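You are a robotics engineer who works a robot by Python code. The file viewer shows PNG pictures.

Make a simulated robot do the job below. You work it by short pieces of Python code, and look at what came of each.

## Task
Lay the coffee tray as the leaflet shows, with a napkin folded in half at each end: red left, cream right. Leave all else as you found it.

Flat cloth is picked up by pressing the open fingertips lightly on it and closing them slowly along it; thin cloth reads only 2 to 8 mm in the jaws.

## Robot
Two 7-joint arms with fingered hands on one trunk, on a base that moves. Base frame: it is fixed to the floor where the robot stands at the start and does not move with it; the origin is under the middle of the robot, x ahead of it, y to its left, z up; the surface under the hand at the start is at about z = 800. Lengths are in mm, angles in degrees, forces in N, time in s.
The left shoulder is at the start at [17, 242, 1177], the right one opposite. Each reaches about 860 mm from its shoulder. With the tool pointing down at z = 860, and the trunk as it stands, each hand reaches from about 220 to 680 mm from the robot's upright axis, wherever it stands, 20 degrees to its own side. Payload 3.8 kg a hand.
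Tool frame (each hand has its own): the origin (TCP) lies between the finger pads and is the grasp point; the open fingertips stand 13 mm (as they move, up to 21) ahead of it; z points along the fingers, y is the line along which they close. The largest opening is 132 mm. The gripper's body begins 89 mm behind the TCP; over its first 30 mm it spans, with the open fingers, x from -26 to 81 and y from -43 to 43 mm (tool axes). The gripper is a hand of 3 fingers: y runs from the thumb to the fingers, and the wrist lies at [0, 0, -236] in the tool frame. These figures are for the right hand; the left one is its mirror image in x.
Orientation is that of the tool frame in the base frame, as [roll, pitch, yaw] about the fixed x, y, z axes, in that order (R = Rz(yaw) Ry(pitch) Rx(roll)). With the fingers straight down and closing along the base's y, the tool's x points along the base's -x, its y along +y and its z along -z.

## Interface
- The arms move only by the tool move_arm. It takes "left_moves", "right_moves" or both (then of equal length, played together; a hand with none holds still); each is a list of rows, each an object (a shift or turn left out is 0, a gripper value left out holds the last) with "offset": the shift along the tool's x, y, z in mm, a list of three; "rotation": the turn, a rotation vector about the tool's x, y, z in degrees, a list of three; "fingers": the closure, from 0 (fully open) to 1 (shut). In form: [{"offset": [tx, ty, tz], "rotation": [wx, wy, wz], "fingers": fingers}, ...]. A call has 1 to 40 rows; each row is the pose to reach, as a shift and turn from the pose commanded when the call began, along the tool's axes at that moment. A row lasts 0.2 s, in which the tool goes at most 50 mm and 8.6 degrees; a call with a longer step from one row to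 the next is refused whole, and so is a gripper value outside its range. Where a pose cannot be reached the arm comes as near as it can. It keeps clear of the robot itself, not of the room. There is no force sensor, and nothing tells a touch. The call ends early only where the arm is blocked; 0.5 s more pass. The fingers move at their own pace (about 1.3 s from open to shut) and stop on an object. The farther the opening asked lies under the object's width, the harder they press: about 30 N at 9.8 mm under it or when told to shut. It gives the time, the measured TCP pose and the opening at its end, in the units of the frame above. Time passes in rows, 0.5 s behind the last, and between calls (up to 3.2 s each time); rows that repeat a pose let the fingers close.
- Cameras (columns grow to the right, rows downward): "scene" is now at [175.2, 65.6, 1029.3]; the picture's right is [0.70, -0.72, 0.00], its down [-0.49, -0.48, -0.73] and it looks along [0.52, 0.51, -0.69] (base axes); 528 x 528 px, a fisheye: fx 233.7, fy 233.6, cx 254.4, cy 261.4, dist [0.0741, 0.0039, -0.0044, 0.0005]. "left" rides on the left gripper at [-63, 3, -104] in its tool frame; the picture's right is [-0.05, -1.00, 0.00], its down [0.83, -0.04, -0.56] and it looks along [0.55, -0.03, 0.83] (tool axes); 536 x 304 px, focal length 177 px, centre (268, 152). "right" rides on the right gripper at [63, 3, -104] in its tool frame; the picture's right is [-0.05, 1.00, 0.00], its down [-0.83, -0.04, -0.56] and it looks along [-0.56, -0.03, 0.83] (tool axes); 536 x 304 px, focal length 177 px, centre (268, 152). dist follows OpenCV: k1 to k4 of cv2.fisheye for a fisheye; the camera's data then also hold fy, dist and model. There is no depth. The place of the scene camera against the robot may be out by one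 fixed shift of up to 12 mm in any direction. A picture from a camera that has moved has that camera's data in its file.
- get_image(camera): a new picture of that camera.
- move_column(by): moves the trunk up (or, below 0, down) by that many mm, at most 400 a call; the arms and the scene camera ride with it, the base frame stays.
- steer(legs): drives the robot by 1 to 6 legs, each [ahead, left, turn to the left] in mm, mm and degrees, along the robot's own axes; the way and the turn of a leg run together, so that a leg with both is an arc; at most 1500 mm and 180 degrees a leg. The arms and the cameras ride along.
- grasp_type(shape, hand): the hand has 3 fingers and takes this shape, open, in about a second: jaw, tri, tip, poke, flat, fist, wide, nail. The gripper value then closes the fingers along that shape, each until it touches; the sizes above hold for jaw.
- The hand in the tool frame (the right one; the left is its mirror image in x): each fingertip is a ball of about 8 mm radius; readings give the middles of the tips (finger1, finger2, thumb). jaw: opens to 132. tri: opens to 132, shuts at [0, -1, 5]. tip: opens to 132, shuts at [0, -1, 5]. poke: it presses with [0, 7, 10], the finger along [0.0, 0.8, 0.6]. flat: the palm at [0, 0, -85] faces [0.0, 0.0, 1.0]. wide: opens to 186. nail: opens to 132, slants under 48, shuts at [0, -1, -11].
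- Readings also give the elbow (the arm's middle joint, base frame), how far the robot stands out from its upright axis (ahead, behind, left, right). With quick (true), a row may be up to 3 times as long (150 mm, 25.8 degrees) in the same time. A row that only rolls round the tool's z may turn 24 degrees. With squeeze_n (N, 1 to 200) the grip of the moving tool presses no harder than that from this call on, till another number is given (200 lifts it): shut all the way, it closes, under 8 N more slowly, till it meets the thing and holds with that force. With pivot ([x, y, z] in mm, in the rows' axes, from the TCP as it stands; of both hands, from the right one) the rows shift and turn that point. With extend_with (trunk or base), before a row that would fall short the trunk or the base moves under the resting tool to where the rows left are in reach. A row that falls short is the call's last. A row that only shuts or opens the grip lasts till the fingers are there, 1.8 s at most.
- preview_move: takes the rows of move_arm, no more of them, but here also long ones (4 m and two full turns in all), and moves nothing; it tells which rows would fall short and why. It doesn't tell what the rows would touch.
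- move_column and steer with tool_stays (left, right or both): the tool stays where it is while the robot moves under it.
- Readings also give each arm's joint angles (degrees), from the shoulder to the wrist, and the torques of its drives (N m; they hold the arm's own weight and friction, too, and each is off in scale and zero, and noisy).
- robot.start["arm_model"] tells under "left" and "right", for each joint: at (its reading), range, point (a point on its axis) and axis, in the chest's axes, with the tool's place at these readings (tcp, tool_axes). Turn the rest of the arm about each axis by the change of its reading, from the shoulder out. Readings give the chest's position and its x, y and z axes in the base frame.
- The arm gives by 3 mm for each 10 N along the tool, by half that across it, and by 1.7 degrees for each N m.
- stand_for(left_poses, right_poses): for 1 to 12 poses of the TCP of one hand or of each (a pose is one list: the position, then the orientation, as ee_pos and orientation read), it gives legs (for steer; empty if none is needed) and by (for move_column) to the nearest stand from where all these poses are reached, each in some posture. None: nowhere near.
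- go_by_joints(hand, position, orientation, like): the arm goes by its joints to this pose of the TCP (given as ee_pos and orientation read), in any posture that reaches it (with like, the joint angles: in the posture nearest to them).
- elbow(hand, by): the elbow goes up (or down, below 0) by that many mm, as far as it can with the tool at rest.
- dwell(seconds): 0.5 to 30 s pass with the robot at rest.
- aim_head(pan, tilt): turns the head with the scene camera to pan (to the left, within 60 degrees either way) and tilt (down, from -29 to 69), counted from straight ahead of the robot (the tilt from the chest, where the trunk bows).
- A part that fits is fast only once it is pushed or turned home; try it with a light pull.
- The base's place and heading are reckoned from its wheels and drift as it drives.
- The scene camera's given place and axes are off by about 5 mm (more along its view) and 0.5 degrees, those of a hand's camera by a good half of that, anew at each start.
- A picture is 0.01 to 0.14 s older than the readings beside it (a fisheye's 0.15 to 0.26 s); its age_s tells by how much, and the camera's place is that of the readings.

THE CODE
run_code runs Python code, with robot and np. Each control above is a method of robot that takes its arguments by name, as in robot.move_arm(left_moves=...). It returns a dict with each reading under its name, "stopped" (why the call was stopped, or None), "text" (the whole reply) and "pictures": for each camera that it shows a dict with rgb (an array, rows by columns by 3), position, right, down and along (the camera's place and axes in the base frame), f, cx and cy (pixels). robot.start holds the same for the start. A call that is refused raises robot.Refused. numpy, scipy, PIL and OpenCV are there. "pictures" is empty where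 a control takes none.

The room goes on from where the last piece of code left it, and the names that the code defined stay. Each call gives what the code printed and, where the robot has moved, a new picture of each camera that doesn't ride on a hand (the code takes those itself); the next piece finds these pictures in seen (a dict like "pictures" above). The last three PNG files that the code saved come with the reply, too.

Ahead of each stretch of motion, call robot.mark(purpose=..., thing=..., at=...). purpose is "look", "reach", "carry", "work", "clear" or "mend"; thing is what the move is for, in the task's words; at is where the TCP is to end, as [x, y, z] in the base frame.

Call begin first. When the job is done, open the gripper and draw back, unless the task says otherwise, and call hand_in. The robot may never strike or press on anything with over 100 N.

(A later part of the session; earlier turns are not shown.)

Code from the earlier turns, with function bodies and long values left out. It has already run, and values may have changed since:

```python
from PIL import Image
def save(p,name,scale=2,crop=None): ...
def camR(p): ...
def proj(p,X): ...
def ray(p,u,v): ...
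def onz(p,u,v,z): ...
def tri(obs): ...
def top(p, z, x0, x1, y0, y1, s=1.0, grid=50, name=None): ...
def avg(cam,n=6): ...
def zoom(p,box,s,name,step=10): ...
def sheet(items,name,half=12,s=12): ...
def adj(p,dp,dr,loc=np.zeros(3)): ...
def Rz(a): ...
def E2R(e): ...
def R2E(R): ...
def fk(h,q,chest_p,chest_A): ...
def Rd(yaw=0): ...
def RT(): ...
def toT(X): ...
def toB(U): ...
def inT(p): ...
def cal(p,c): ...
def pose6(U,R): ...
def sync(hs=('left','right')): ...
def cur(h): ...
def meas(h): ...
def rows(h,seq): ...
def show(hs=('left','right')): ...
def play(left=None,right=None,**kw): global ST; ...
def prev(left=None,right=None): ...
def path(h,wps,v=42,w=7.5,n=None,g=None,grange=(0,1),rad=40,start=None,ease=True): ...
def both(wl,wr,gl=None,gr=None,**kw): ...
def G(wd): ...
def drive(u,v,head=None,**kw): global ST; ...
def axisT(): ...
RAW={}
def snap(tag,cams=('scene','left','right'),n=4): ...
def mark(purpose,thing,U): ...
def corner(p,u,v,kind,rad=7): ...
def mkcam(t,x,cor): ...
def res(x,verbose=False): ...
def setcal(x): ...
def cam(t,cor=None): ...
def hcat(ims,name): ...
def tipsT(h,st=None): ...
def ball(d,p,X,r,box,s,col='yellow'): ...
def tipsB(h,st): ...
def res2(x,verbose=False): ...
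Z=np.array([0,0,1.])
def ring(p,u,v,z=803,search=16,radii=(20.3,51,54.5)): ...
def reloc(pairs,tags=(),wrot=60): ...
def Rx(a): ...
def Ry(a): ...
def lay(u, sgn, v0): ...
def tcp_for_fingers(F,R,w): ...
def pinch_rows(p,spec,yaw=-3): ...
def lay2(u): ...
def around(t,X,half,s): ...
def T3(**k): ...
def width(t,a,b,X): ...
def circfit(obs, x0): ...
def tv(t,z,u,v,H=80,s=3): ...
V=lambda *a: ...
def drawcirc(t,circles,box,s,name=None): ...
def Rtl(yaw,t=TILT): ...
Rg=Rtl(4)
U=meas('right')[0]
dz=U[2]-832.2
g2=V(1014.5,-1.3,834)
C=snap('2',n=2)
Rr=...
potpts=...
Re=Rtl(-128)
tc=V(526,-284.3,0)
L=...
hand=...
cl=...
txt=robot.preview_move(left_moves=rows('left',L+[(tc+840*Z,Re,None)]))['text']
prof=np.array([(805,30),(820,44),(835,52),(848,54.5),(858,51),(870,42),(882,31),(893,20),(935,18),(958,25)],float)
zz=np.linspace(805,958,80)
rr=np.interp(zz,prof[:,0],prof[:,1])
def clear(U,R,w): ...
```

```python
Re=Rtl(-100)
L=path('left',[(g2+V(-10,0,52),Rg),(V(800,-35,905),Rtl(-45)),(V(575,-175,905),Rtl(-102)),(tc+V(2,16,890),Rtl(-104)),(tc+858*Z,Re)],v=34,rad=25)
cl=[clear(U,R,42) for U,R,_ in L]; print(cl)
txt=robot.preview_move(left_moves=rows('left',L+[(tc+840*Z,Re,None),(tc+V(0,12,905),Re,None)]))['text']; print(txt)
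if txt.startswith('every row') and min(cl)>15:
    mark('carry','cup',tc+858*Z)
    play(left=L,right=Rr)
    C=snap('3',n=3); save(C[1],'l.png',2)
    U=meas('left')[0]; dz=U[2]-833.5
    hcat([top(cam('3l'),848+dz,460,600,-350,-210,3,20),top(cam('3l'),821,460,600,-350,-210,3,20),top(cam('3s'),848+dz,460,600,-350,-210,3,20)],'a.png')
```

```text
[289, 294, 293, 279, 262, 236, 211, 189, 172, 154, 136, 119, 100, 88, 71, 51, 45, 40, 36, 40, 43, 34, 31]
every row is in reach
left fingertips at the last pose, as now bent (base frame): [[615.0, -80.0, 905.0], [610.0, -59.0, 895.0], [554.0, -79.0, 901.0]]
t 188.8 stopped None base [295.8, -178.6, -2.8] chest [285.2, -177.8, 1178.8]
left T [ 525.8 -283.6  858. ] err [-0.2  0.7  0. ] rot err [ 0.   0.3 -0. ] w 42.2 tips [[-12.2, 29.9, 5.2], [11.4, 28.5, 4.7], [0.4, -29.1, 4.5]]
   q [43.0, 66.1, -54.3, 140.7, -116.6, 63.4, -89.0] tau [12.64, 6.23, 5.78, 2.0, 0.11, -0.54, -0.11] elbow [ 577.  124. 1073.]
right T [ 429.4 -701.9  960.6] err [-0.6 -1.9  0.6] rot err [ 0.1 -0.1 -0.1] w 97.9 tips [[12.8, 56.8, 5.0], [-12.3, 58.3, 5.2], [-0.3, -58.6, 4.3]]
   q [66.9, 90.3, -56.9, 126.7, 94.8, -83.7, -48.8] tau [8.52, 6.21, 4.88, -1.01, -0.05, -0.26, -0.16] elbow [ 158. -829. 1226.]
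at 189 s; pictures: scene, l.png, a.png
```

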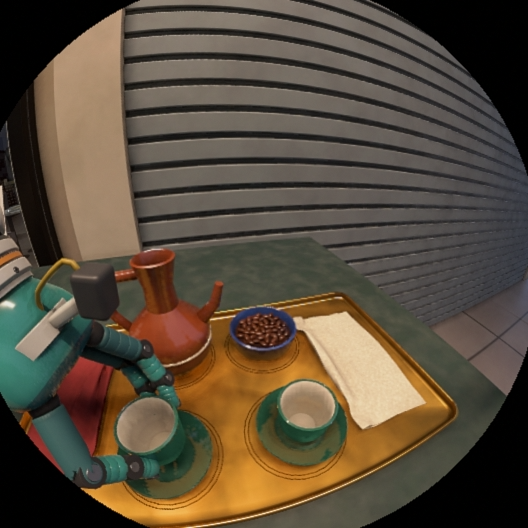

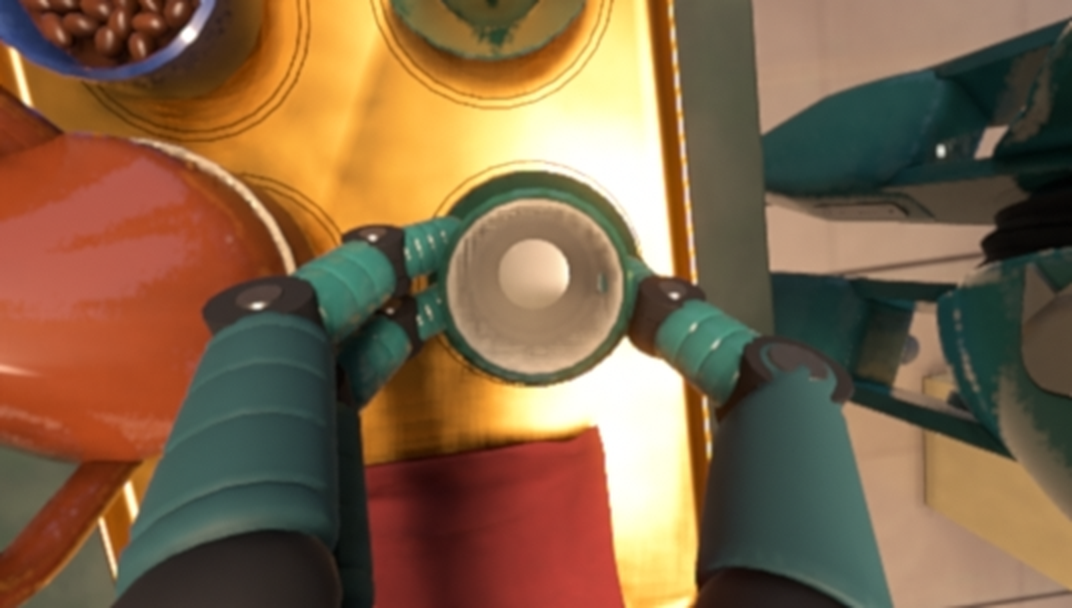

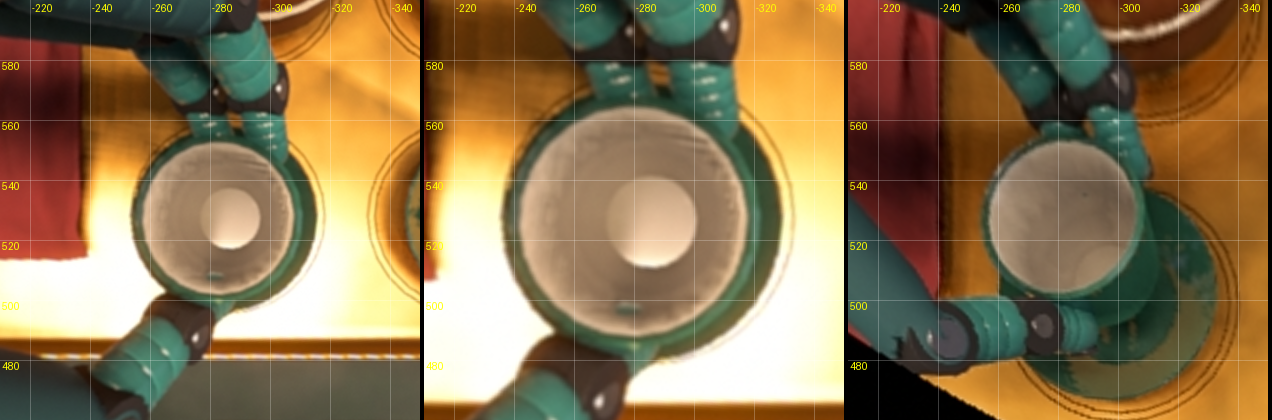

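```python
tc=V(525.6,-283.8,0)
mark('carry','cup',tc+840*Z)
play(left=[(tc+z*Z,Re,None) for z in(853,847.5,843.5,841.3,840.2)]+[(tc+840.2*Z,Re,G(66))])
C=snap('4',('scene','left'),2); save(C[1],'l.png',2)
L=path('left',[(tc+V(0,4,908),Re),(V(585,-170,945),Rtl(-98,20)),(V(640,20,965),Rd(-65))],v=38,rad=18,g=G(100),grange=(.6,1))
print([clear(U,R,66) for U,R,_ in L]); prev(left=L)
```

```text
t 191.3 stopped None base [295.8, -178.6, -2.8] chest [285.1, -177.8, 1178.8]
left T [ 527.3 -281.9  841.4] err [1.7 1.9 1.2] rot err [ 0.   0.3 -0. ] w 65.3 tips [[-11.9, 39.7, 5.1], [12.3, 39.5, 5.0], [-0.2, -42.5, 4.1]]
   q [41.1, 65.4, -55.5, 139.1, -118.9, 62.0, -90.5] tau [13.11, 6.23, 5.39, 2.07, -0.06, -0.35, -0.09] elbow [ 570.  124. 1063.]
[21, 36, 33, 35, 35, 40, 58, 90, 127, 164, 182, 198, 205]
every row is in reach
left fingertips at the last pose, as now bent (base frame): [[630.0, 261.0, 960.0], [614.0, 278.0, 960.0], [563.0, 212.0, 961.0]]
at 191 s; pictures: scene, l.png
```

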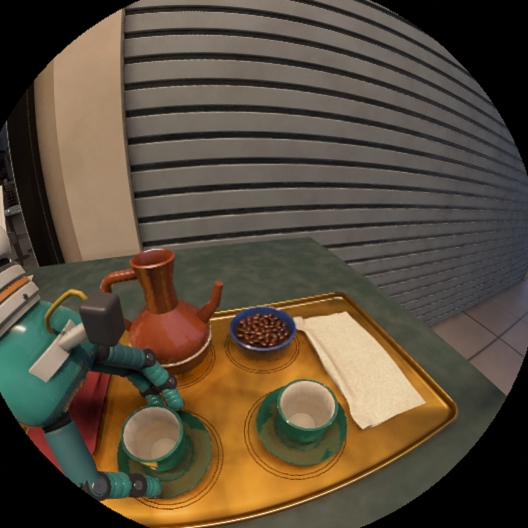

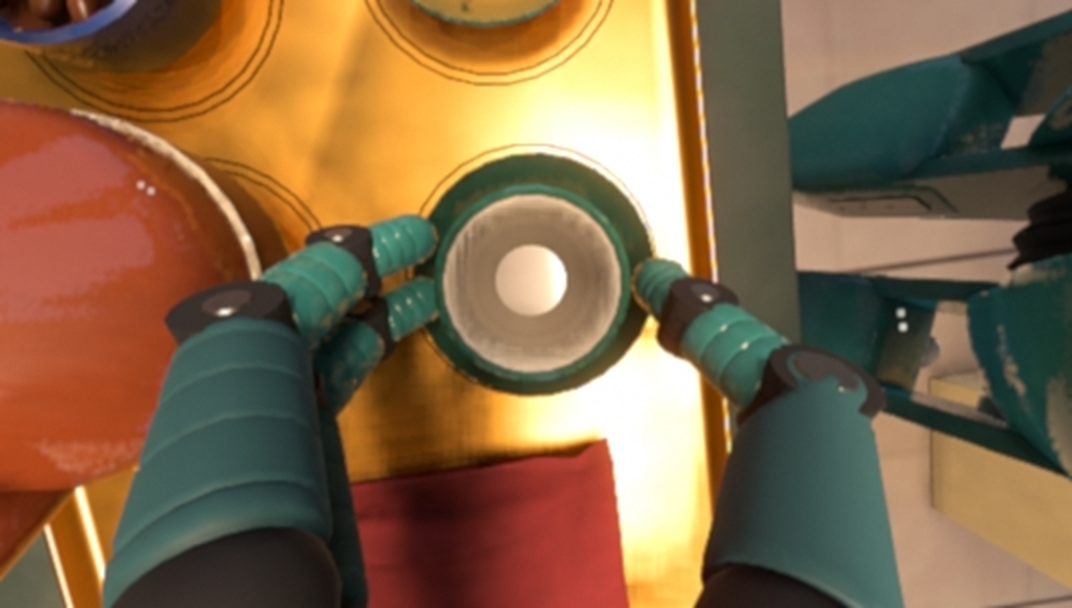

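```python
mark('clear','cup',[640,20,965])
play(left=L)
C=snap('5',n=5)
top(cam('5s'),806,420,780,-640,-60,2,20,'b.png')
zoom(RAW['5s'],(0,230,480,528),2.6,'a.png',0)
hcat([Image.fromarray(RAW['5l']['rgb']).resize((804,456)),Image.fromarray(RAW['5r']['rgb']).resize((804,456))],'c.png')
```

```text
t 194.8 stopped None base [295.8, -178.6, -2.8] chest [285.1, -177.8, 1178.8]
left T [640.8  19.4 966.1] err [ 0.8 -0.6  1.1] rot err [-0.1  0.   0. ] w 99.8 tips [[-11.8, 57.1, 4.7], [12.1, 58.4, 5.1], [-0.1, -59.0, 3.4]]
   q [-9.3, 84.9, 25.3, 126.7, -88.6, 98.7, -100.4] tau [7.42, 10.22, 6.55, 0.14, -0.02, -0.09, -0.06] elbow [ 448.  243. 1160.]
at 195 s; pictures: scene, b.png, a.png, c.png
```

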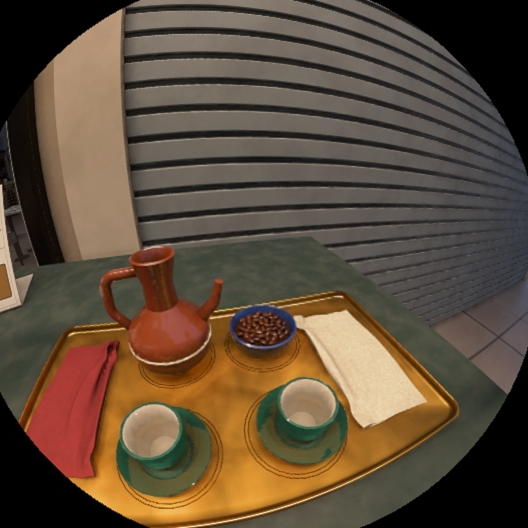

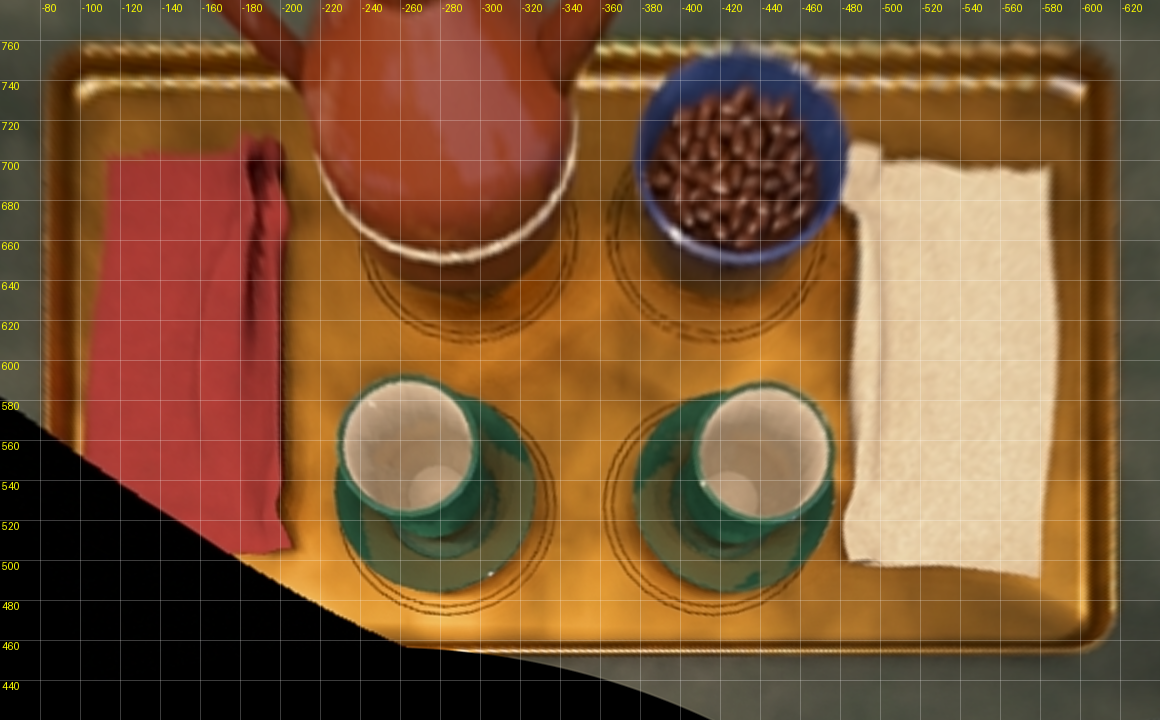

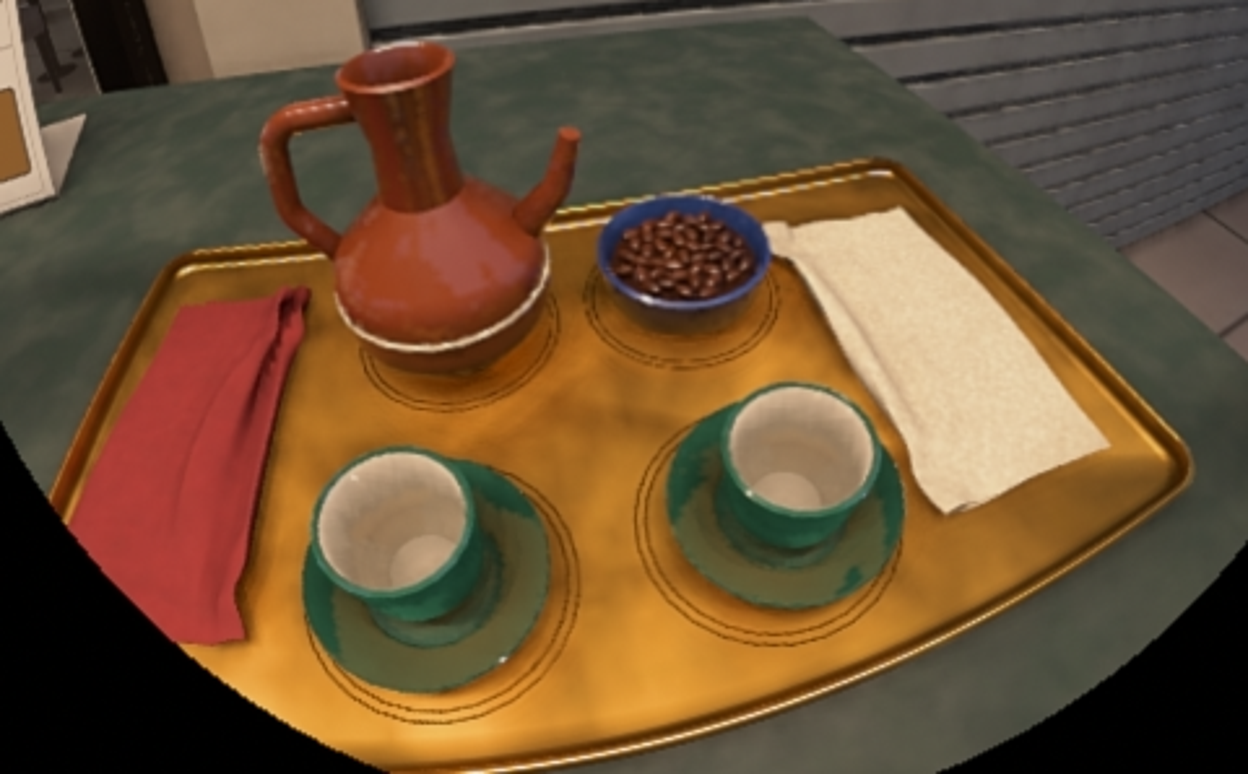

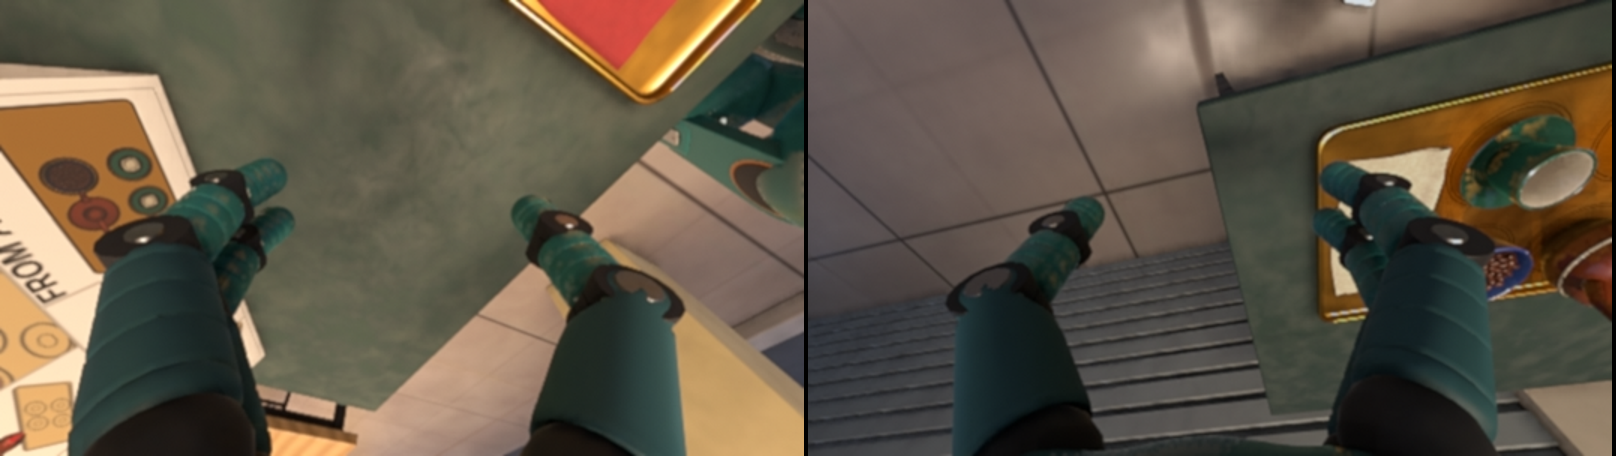

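Request:
hand_in()

```text
Handed in.
```

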